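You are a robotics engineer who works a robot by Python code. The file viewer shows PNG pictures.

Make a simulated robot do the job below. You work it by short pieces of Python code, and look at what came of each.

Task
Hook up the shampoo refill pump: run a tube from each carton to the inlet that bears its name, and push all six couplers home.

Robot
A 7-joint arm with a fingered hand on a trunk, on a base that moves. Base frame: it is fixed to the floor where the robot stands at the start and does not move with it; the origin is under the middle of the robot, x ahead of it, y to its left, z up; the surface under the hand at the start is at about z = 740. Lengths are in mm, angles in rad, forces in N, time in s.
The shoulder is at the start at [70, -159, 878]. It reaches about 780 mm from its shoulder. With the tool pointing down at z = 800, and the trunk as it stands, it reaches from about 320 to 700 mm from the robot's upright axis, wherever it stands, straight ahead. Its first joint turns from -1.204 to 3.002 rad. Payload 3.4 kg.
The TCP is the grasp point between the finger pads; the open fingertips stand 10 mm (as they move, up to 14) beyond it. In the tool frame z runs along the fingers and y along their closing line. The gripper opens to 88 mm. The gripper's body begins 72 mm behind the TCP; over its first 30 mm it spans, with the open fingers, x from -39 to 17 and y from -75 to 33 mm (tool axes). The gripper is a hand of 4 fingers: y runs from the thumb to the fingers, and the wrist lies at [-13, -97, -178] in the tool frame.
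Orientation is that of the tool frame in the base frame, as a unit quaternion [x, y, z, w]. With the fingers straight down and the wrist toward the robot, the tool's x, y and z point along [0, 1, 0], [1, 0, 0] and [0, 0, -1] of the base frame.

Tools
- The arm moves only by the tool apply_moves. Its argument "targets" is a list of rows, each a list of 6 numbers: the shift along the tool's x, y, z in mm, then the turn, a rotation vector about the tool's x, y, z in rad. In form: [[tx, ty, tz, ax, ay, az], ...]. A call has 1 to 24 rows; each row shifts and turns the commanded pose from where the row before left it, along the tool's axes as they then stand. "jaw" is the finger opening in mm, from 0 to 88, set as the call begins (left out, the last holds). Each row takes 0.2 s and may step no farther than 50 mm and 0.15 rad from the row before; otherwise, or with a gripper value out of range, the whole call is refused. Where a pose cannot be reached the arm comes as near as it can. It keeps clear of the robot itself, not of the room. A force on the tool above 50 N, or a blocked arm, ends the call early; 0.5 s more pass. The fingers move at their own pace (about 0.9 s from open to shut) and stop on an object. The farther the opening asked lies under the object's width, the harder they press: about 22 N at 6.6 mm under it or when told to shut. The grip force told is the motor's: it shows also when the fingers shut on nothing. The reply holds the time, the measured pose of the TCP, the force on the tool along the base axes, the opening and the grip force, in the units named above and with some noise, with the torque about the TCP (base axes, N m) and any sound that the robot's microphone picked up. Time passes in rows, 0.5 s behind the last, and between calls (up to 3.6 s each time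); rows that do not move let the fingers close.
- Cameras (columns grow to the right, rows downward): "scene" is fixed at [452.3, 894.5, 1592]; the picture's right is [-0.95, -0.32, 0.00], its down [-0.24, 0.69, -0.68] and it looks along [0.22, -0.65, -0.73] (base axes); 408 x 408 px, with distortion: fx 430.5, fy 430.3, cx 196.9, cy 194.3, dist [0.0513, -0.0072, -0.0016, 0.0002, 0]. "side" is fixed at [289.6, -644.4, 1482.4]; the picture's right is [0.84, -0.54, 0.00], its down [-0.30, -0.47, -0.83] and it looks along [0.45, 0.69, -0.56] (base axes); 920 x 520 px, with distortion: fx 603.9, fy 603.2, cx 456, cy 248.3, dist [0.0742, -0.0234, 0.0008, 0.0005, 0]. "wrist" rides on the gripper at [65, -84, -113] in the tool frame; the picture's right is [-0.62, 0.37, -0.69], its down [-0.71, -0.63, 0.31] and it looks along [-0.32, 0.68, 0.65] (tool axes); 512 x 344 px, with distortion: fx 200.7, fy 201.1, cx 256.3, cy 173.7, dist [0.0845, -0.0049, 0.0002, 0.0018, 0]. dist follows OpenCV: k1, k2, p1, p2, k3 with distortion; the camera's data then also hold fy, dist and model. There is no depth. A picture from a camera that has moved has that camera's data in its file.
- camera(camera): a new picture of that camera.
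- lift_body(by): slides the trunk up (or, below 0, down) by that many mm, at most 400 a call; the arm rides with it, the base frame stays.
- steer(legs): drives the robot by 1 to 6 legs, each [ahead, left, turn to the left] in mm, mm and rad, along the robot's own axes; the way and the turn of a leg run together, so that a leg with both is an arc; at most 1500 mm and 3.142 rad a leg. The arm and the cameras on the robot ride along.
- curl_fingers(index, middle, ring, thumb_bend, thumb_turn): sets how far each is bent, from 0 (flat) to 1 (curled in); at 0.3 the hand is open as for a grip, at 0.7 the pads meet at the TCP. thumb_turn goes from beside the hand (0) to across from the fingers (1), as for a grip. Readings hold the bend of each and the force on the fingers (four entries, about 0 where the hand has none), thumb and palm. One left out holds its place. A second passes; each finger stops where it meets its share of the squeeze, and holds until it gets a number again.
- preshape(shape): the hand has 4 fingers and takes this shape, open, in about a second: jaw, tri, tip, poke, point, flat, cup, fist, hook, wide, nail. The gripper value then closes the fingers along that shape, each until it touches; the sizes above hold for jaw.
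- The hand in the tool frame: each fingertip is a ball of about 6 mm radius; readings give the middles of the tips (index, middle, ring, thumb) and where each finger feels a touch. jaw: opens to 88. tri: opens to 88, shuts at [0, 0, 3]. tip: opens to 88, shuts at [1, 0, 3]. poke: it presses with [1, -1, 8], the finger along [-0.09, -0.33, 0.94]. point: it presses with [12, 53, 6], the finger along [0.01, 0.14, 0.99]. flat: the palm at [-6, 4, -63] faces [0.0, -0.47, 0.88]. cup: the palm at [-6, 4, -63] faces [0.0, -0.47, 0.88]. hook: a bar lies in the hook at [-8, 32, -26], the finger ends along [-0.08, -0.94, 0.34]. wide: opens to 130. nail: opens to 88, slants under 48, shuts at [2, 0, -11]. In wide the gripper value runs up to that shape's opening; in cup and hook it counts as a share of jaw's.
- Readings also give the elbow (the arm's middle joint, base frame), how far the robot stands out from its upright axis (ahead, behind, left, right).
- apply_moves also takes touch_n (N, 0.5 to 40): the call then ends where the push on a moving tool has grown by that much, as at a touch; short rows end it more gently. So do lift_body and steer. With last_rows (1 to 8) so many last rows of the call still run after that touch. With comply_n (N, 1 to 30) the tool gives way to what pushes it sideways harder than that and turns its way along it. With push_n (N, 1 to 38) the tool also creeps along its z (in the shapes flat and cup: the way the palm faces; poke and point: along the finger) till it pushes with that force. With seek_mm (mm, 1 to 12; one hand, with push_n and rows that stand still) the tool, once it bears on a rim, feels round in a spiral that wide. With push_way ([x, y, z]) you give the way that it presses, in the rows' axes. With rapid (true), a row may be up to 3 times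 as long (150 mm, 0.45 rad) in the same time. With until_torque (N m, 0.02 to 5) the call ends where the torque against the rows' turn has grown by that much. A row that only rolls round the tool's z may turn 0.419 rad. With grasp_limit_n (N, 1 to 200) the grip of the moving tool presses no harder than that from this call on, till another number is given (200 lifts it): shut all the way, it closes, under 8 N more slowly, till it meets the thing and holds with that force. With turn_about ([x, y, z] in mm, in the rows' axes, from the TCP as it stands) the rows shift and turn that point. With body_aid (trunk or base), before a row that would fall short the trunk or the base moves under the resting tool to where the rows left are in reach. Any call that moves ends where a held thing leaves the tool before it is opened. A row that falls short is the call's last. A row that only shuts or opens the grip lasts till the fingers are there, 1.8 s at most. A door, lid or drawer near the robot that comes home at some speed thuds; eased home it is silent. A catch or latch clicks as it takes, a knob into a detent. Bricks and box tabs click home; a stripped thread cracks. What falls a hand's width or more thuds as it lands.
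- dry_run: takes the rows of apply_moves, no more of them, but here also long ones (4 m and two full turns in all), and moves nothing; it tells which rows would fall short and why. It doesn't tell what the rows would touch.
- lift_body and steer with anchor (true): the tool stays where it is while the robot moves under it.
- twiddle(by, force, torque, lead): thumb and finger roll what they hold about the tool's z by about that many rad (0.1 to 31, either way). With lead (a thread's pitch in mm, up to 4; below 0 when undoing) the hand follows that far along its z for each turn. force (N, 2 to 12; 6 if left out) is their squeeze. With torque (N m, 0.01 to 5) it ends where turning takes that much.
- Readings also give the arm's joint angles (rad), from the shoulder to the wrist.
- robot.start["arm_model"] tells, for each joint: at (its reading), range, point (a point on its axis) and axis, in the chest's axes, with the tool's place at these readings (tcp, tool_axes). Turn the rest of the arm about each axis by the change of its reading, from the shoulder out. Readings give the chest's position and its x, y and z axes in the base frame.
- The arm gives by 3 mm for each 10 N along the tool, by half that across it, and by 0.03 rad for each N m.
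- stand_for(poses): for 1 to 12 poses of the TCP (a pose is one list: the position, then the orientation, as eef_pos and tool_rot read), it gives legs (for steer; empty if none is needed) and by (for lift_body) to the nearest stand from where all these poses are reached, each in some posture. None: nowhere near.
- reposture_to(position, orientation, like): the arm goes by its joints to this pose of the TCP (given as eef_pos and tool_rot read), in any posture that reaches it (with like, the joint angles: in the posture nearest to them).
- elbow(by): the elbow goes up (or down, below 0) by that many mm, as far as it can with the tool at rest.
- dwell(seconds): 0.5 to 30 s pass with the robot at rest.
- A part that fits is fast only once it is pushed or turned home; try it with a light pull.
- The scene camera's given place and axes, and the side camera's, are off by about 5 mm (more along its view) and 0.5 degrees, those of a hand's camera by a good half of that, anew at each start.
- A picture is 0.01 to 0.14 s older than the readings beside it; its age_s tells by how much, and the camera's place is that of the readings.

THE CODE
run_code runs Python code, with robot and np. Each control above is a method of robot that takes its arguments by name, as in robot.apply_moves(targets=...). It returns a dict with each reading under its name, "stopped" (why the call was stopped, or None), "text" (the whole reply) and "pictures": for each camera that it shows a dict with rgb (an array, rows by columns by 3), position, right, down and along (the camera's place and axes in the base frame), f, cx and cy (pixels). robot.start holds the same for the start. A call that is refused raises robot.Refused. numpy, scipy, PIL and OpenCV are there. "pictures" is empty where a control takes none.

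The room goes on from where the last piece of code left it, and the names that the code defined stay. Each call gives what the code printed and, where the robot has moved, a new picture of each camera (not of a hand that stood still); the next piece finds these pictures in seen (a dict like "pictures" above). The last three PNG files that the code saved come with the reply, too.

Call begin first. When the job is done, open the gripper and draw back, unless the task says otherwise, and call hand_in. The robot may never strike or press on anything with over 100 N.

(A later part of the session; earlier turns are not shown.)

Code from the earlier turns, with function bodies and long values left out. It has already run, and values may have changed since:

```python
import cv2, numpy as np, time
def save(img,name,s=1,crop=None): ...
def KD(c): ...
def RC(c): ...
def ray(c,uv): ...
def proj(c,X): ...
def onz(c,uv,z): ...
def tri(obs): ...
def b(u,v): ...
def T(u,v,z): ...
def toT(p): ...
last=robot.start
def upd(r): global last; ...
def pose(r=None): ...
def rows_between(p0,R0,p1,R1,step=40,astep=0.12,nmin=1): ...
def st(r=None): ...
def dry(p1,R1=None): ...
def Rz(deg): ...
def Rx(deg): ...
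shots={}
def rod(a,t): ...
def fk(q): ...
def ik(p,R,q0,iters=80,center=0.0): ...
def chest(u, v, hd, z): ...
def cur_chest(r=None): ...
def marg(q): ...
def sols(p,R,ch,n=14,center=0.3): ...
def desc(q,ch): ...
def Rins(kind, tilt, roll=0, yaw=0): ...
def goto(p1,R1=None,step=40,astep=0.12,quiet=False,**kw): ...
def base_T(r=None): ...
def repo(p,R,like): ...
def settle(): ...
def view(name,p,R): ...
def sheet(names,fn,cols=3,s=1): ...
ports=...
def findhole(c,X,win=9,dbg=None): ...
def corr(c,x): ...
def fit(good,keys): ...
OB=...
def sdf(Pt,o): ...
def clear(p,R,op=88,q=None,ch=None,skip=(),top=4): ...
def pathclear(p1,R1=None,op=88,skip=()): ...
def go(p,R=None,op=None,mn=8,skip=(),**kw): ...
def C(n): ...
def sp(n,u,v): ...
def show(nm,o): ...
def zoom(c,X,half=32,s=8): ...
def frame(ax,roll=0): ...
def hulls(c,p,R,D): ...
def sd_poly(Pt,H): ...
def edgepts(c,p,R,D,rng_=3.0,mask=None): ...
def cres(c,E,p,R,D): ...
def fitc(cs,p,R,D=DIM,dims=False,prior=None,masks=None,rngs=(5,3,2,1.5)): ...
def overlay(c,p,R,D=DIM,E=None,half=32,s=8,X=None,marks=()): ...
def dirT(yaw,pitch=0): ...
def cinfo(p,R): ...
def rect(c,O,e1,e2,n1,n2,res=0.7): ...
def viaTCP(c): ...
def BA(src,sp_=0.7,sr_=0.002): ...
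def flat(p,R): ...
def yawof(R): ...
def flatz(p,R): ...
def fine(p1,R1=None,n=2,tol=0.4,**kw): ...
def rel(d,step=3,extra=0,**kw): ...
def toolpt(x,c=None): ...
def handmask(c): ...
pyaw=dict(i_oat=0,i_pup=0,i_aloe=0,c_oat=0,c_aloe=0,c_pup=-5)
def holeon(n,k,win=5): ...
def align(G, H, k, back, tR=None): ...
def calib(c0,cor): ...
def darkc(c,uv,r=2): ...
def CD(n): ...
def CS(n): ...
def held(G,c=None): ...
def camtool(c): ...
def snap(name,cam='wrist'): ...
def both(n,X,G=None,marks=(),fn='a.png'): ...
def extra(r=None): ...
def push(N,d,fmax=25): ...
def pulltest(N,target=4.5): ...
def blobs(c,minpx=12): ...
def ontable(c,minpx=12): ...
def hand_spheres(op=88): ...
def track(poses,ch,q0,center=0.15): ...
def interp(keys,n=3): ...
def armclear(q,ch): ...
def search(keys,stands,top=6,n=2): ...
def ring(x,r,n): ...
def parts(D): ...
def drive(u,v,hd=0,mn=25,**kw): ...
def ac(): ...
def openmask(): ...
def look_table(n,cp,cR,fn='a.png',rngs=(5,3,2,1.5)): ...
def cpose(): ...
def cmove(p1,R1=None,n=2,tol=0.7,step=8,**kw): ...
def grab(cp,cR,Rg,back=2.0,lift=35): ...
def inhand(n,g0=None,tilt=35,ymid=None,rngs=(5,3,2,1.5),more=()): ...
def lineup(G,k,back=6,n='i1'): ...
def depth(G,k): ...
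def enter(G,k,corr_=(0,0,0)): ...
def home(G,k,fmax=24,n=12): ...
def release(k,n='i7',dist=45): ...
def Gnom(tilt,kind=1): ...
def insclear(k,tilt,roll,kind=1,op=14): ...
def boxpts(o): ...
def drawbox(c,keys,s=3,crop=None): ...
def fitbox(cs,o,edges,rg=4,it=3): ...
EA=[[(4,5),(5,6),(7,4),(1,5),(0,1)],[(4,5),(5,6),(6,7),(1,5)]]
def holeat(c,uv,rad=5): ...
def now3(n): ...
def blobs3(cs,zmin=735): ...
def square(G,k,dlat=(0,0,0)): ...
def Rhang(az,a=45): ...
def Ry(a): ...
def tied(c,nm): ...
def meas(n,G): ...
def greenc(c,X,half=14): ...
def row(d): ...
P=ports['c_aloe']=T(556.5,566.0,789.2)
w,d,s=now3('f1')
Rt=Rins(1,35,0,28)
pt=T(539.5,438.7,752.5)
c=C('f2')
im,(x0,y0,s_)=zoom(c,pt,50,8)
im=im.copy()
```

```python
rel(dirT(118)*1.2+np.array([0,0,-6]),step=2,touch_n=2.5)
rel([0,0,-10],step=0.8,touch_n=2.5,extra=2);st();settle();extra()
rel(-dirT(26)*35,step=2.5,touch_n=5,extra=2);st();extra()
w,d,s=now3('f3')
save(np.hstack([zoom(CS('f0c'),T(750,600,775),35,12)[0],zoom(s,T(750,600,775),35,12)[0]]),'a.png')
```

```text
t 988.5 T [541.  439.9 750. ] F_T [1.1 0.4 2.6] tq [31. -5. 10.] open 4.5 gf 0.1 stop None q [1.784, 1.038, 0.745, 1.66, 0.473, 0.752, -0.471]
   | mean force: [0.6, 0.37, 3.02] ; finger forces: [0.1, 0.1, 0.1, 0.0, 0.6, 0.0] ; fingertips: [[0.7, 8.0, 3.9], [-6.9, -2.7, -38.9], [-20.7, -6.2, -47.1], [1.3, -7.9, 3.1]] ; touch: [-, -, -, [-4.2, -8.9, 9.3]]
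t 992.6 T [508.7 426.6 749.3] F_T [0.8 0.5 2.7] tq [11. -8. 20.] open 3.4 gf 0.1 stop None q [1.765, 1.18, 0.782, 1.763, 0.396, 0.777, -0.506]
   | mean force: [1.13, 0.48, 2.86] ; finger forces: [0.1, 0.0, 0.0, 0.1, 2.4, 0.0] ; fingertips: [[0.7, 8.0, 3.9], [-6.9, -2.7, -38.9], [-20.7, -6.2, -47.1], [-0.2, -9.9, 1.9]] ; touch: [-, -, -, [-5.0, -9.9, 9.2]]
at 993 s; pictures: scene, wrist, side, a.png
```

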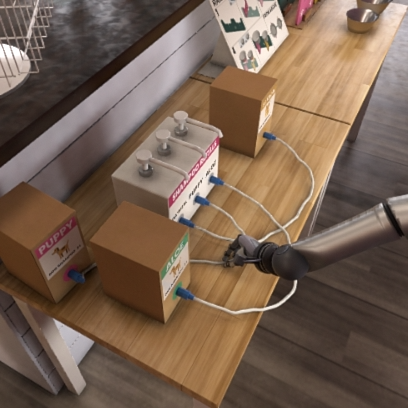

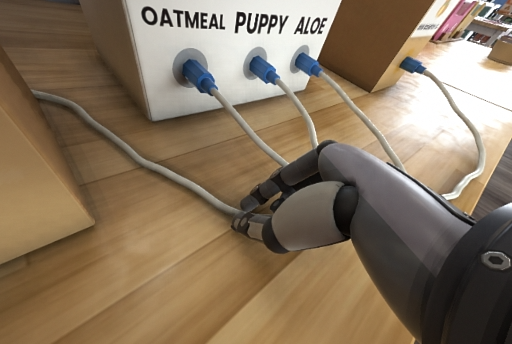

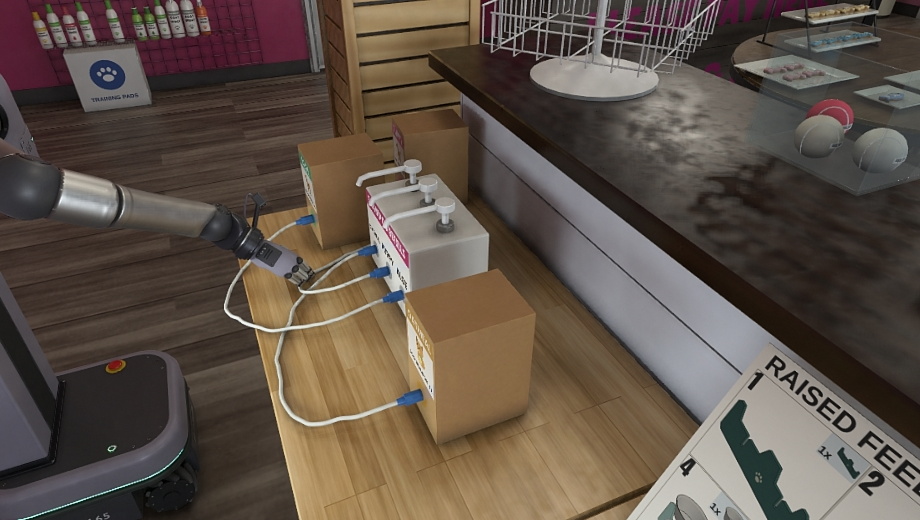

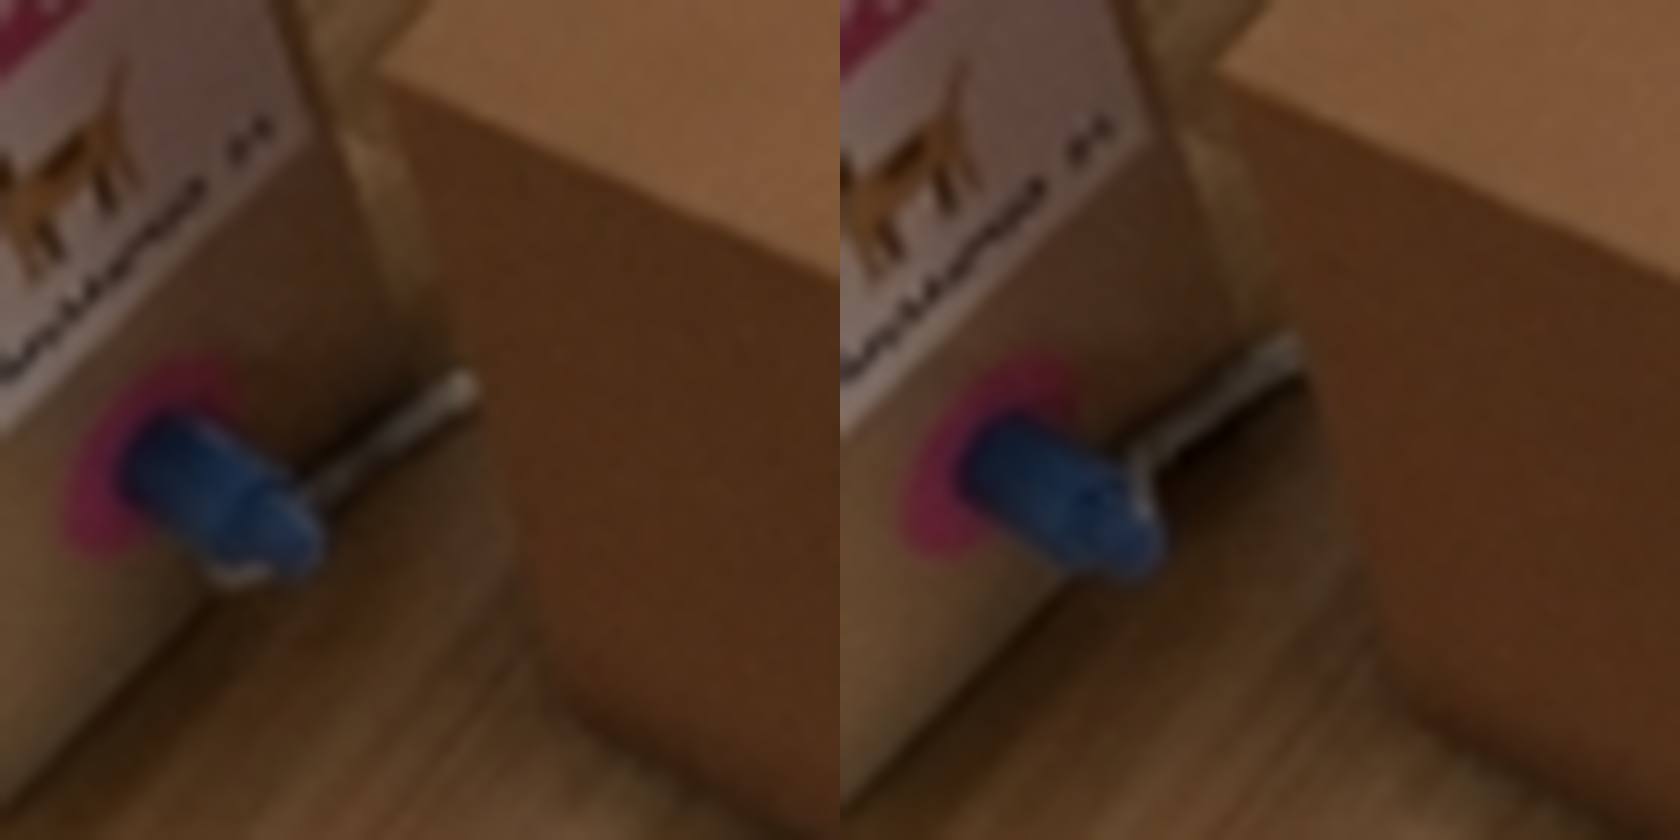

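```python
rel(-dirT(24)*20,step=1.5,touch_n=2.5,extra=2);st();extra()
w,d,s=now3('f4')
save(np.hstack([zoom(CS('f3c'),T(750,600,775),35,12)[0],zoom(s,T(750,600,775),35,12)[0]]),'a.png')
```

```text
t 996.4 T [490.  418.4 749.1] F_T [0.3 0.1 1.6] tq [ 10. -59. -10.] open 5.5 gf 4.2 stop None q [1.784, 1.255, 0.761, 1.82, 0.356, 0.78, -0.52]
   | mean force: [0.79, -0.18, 0.76] ; finger forces: [0.0, 0.0, 0.0, 0.0, 1.0, 0.0] ; fingertips: [[1.4, 5.9, 3.2], [-7.0, -3.1, -45.4], [-21.4, -4.9, -51.9], [1.6, -8.0, 1.5]] ; touch: [-, -, -, [-3.6, -8.9, 9.3]]
at 996 s; pictures: scene, wrist, side, a.png
```

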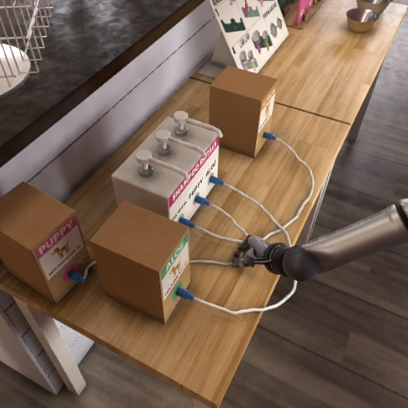

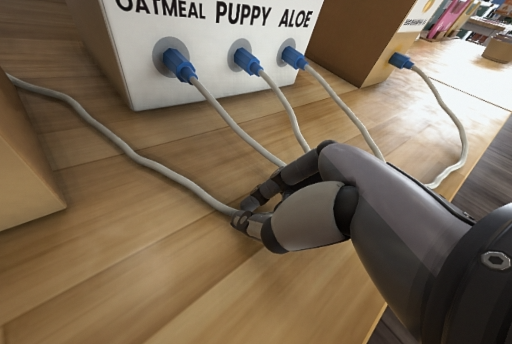

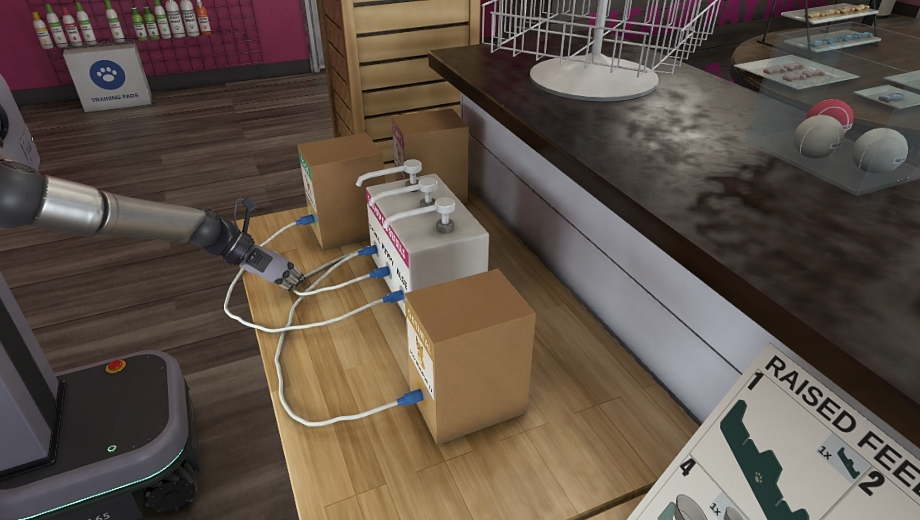

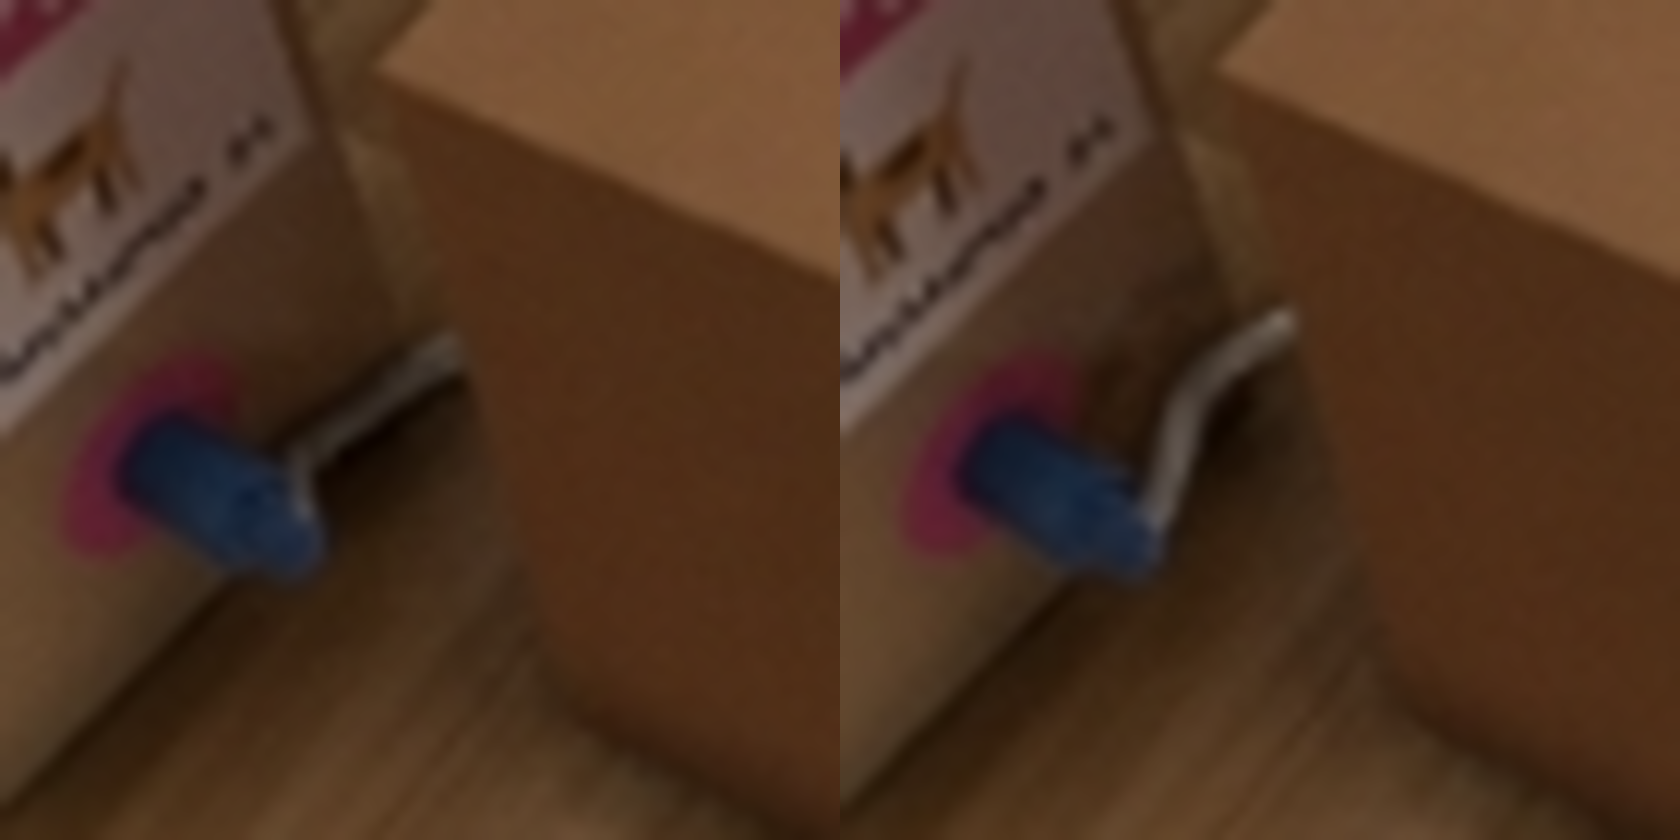

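```python
upd(robot.apply_moves(targets=[[float(x) for x in pose()[1].T@np.array([0,0,1.5])]+[0,0,0]]*3,jaw=30));extra()
rel([0,0,50],step=8);st();extra()
snap('f5');save(shots['f5']['rgb'],'a.png',2.5)
go(T(440,430,920),Rins(1,35,0,28),step=20)
upd(robot.apply_moves(targets=[[0]*6]*3,jaw=88))
go(T(390,430,1000),Rins(1,45,0,35),step=20);ac()
```

```text
| finger forces: [0.0, 0.0, 0.0, 0.1, 0.0, 0.0] ; fingertips: [[-0.1, 20.4, 2.9], [-7.8, -2.7, -40.4], [-21.3, -6.4, -45.6], [0.2, -21.7, 2.8]]
t 999.5 T [490.  415.2 803.3] F_T [-0.1 -0.4  0.4] tq [ 16. -38.  10.] open 32.3 gf 0.1 stop None q [1.96, 1.349, 0.764, 1.911, 0.527, 0.846, -0.744]
   | finger forces: [0.0, 0.1, 0.1, 0.0, 0.0, 0.1] ; fingertips: [[-0.1, 20.4, 2.9], [-7.8, -2.7, -40.4], [-21.3, -6.4, -45.6], [0.2, -21.7, 2.8]]
t 1002.4 T [439.9 433.4 921.1] F_T [-0.2  0.2  1.3] tq [ 13. -18.  20.] open 32.4 gf 0.0 stop None q [2.253, 1.618, 0.923, 2.21, 0.798, 1.208, -1.114]
t 1009.4 T [390.6 428.8 998.8] F_T [ 0.4  0.2 -0.6] tq [10.  2.  0.] open 82.6 gf 0.1 stop None q [2.377, 1.944, 1.152, 2.347, 1.03, 1.215, -1.461]
   clear [(183, 'aloe', 'fing'), (193, 'spout', 'fing'), (235, 'pump', 'fing'), (251, 'table', 'fing')] elbow [-26.6 337.9 991.4]
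at 1009 s; pictures: scene, wrist, side, a.png
```

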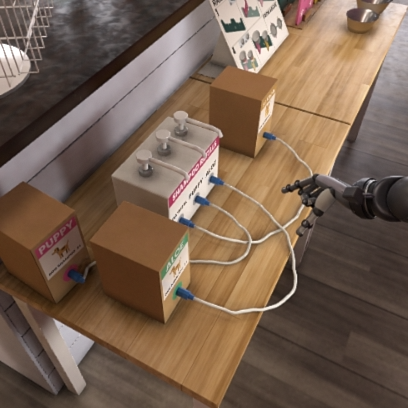

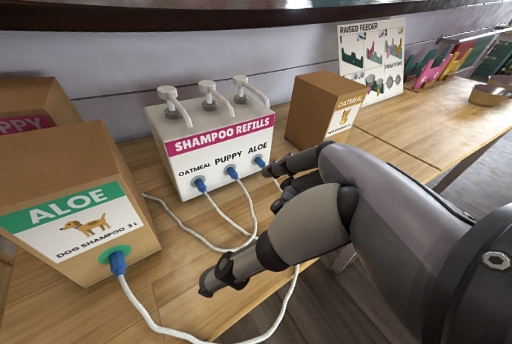

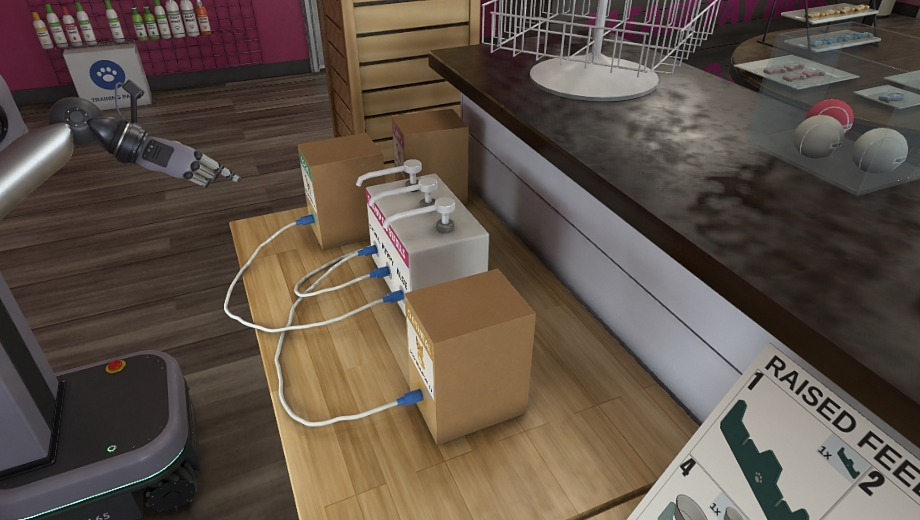

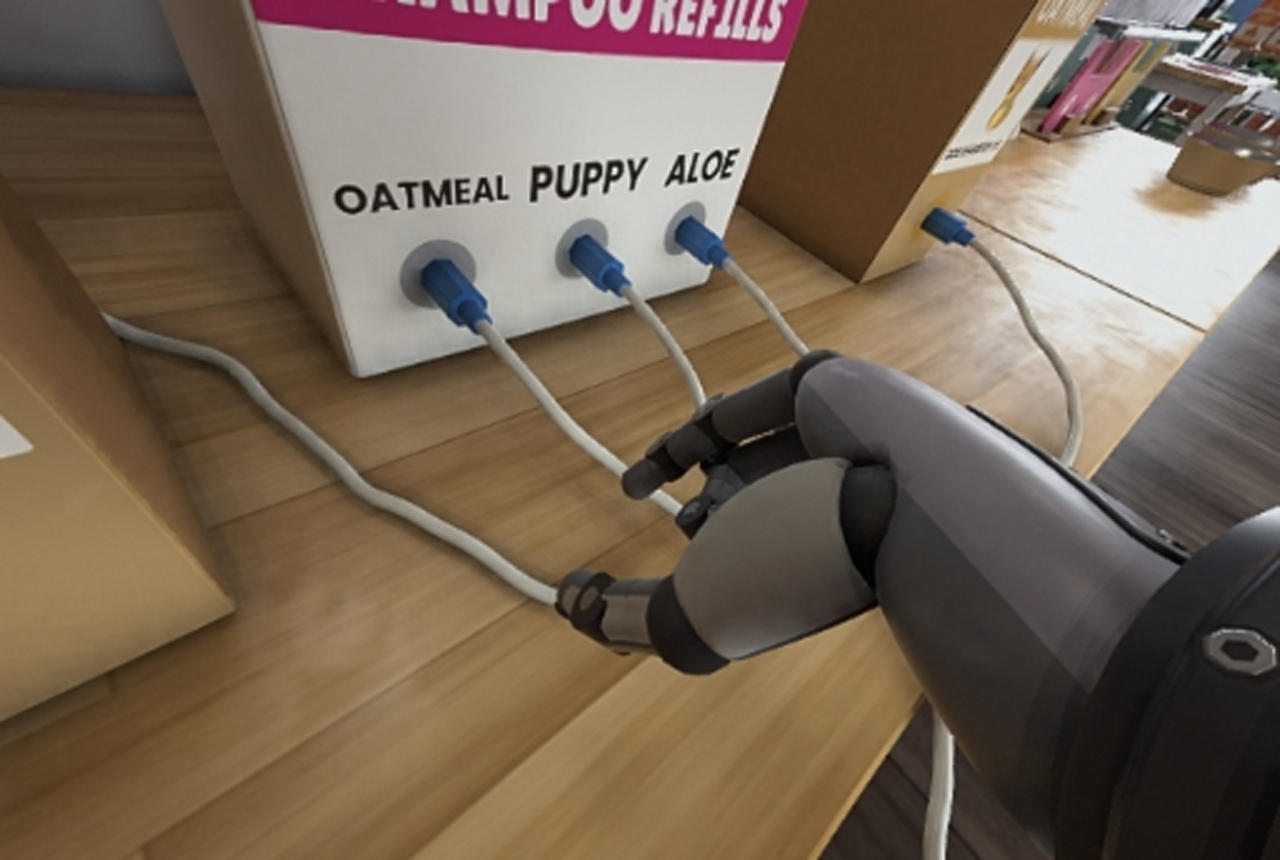

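```python
upd(robot.dwell(seconds=6));extra()
w,d,s=now3('ff')
o=fitbox([d,s],OB['aloe'],EA);print('aloe shift',np.round([o[0]-635,o[1]-591.5],1),np.hypot(o[0]-635,o[1]-591.5).round(1),'turn',round(o[6]+0.5,1))
ports['c_aloe']=P
ims=[];ims2=[]
for k in ('i_oat','c_oat','i_pup','c_pup','i_aloe','c_aloe'):
    Nk=dirT(pyaw[k]);cc=ports[k]-Nk*13;Rk=frame(Nk)
    ims.append(overlay(s,cc,Rk,half=16,s=10));ims2.append(overlay(d,cc,Rk,half=16,s=10))
save(np.vstack([np.hstack(ims),np.hstack(ims2)]),'a.png')
S0=robot.start['pictures']
save(np.hstack([S0['scene']['rgb'],shots['ffc']['rgb']]),'b.png',2)
save(np.vstack([S0['side']['rgb'],shots['ffs']['rgb']]),'c.png',1.2)
```

```text
| mean force: [-0.01, -0.02, -0.03] ; finger forces: [0.0, 0.1, 0.1, 0.0, 0.1, 0.0] ; fingertips: [[-0.2, 49.0, 2.3], [-7.8, -2.7, -40.4], [-21.3, -6.4, -45.6], [-0.1, -49.9, 0.8]]
box [631.1 565.6   0.8] 129 0.28
aloe shift [ -3.9 -25.9] 26.2 turn 1.3
at 1015 s; pictures: scene, wrist, side, a.png, b.png, c.png
```

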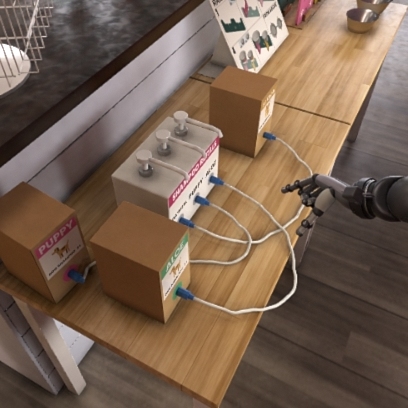

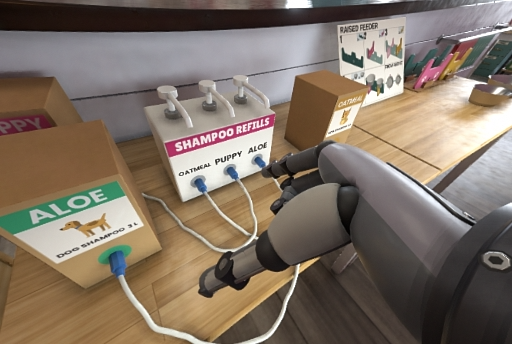

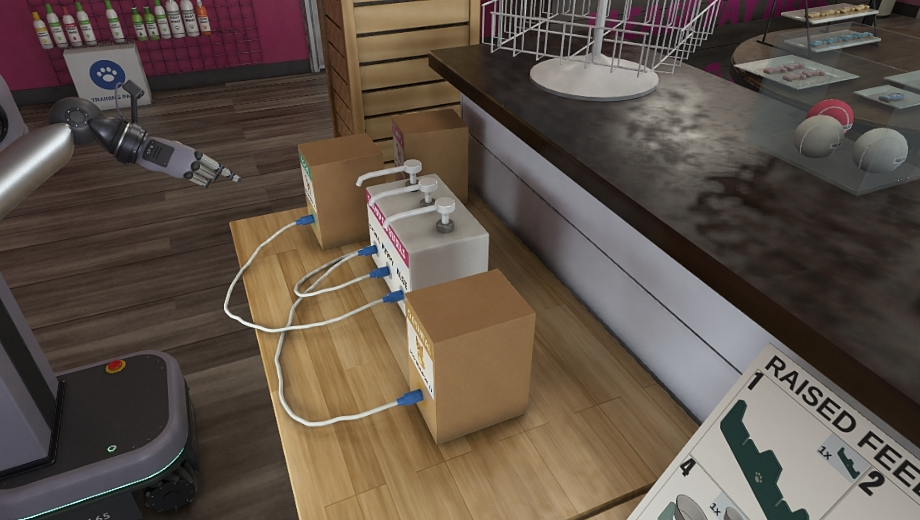

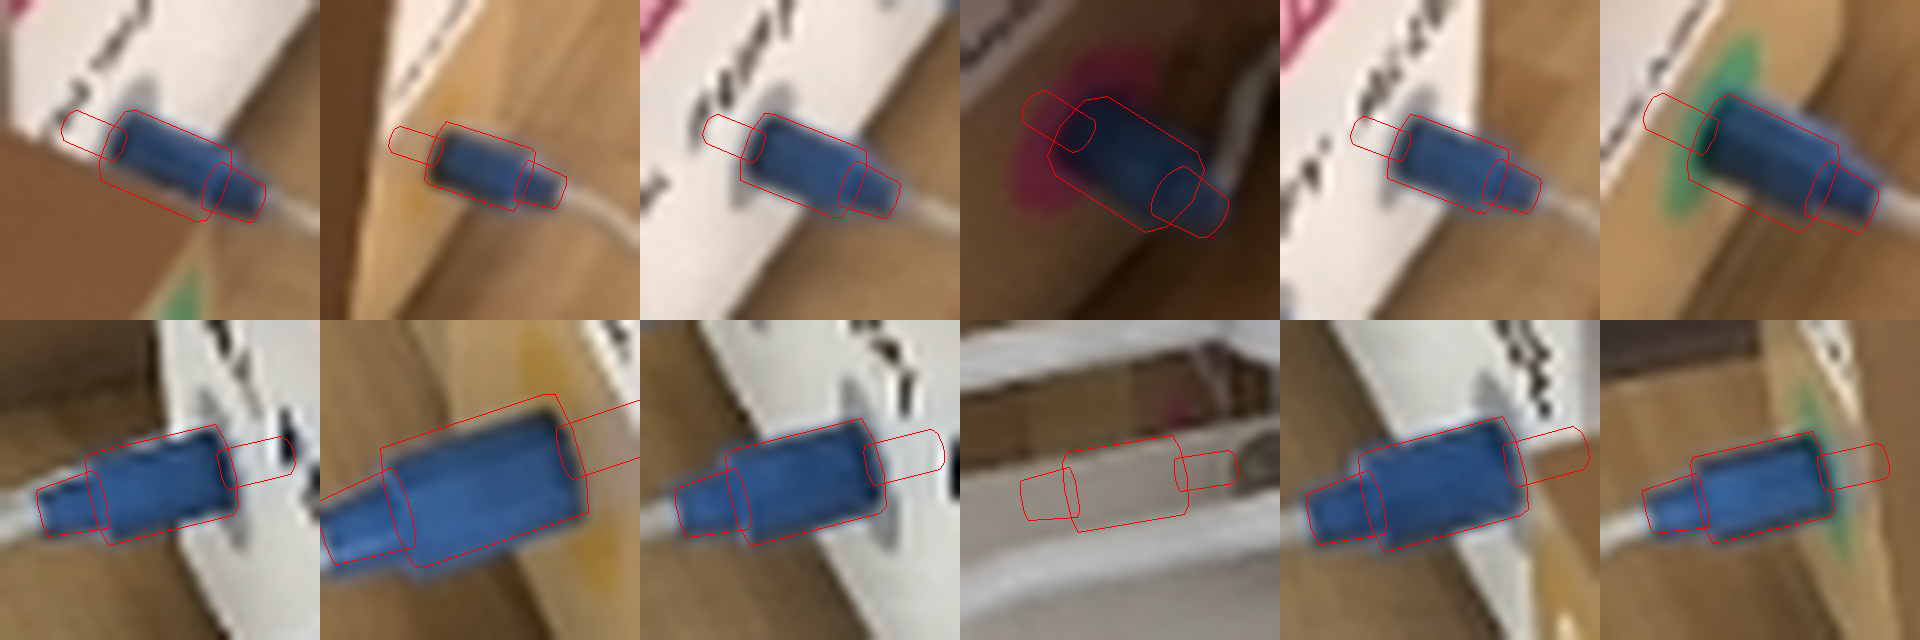

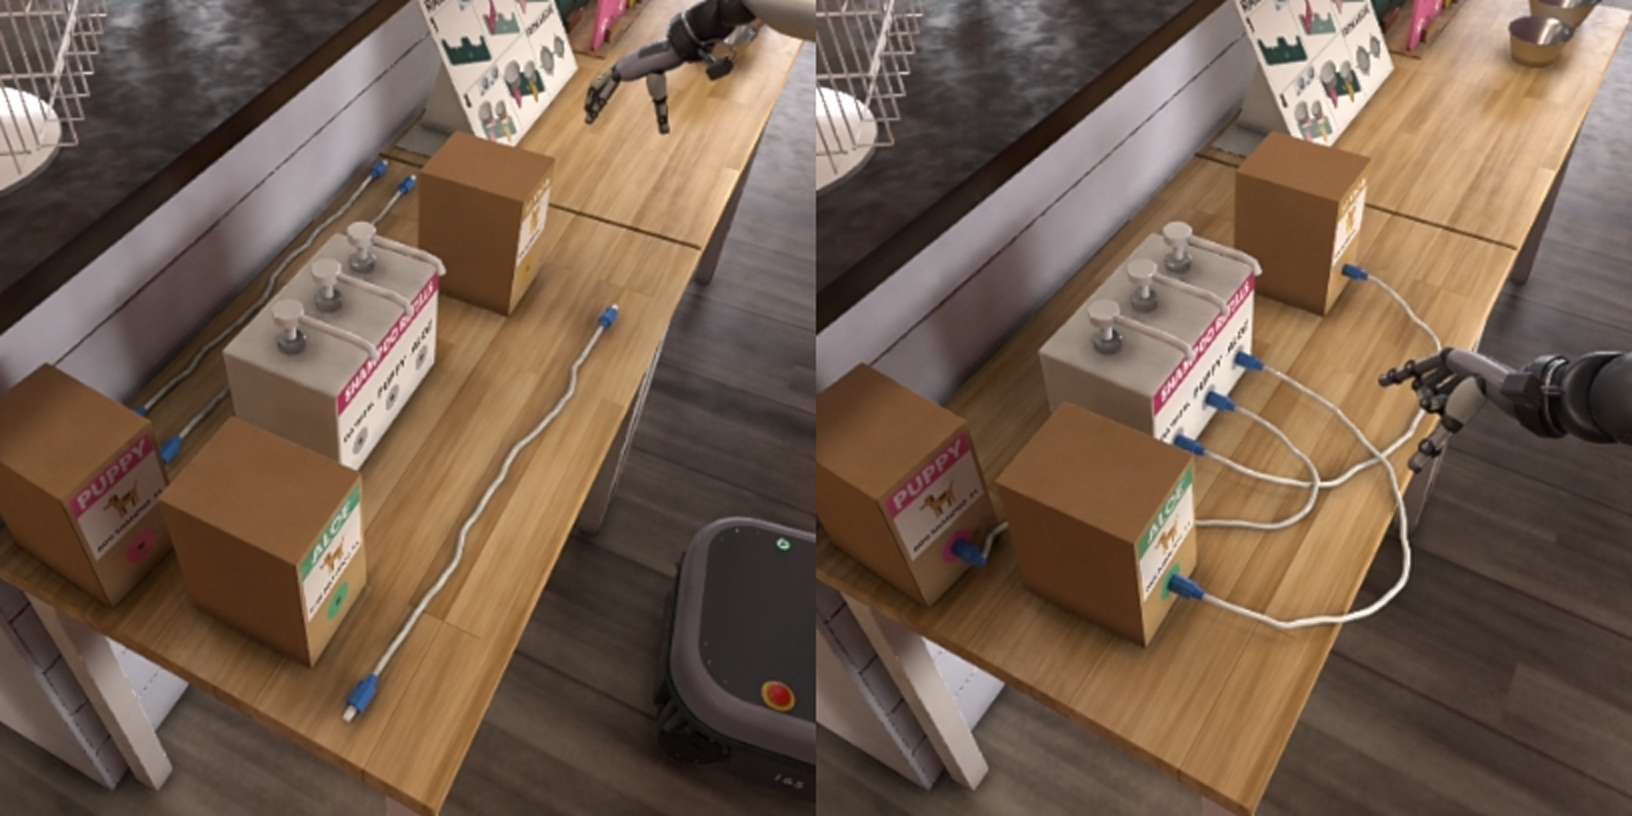

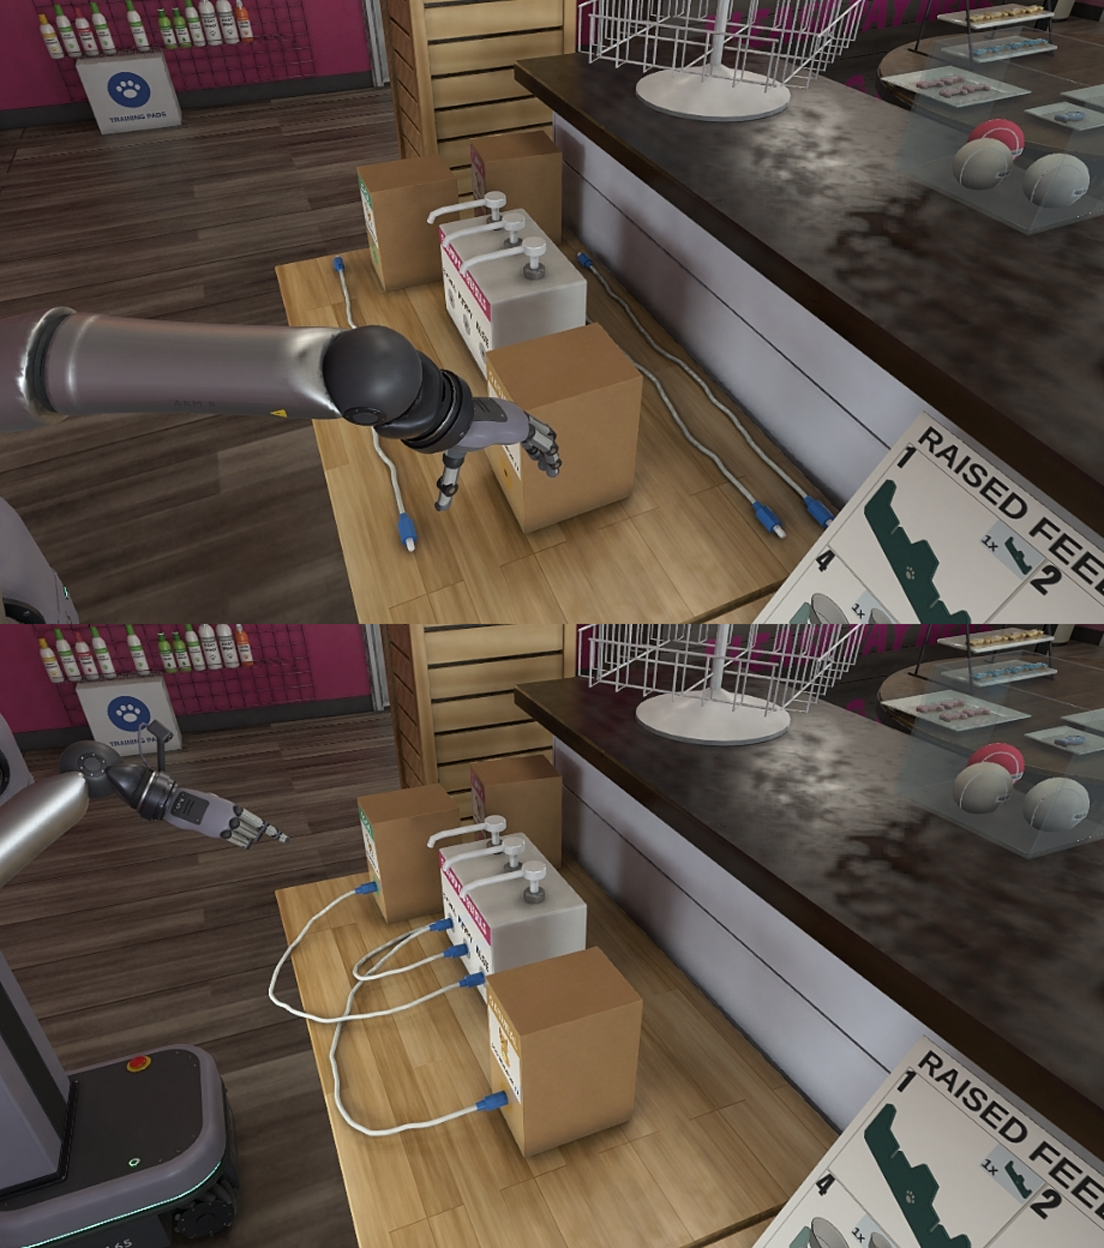

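Request:
hand_in()

```text
Handed in.
```

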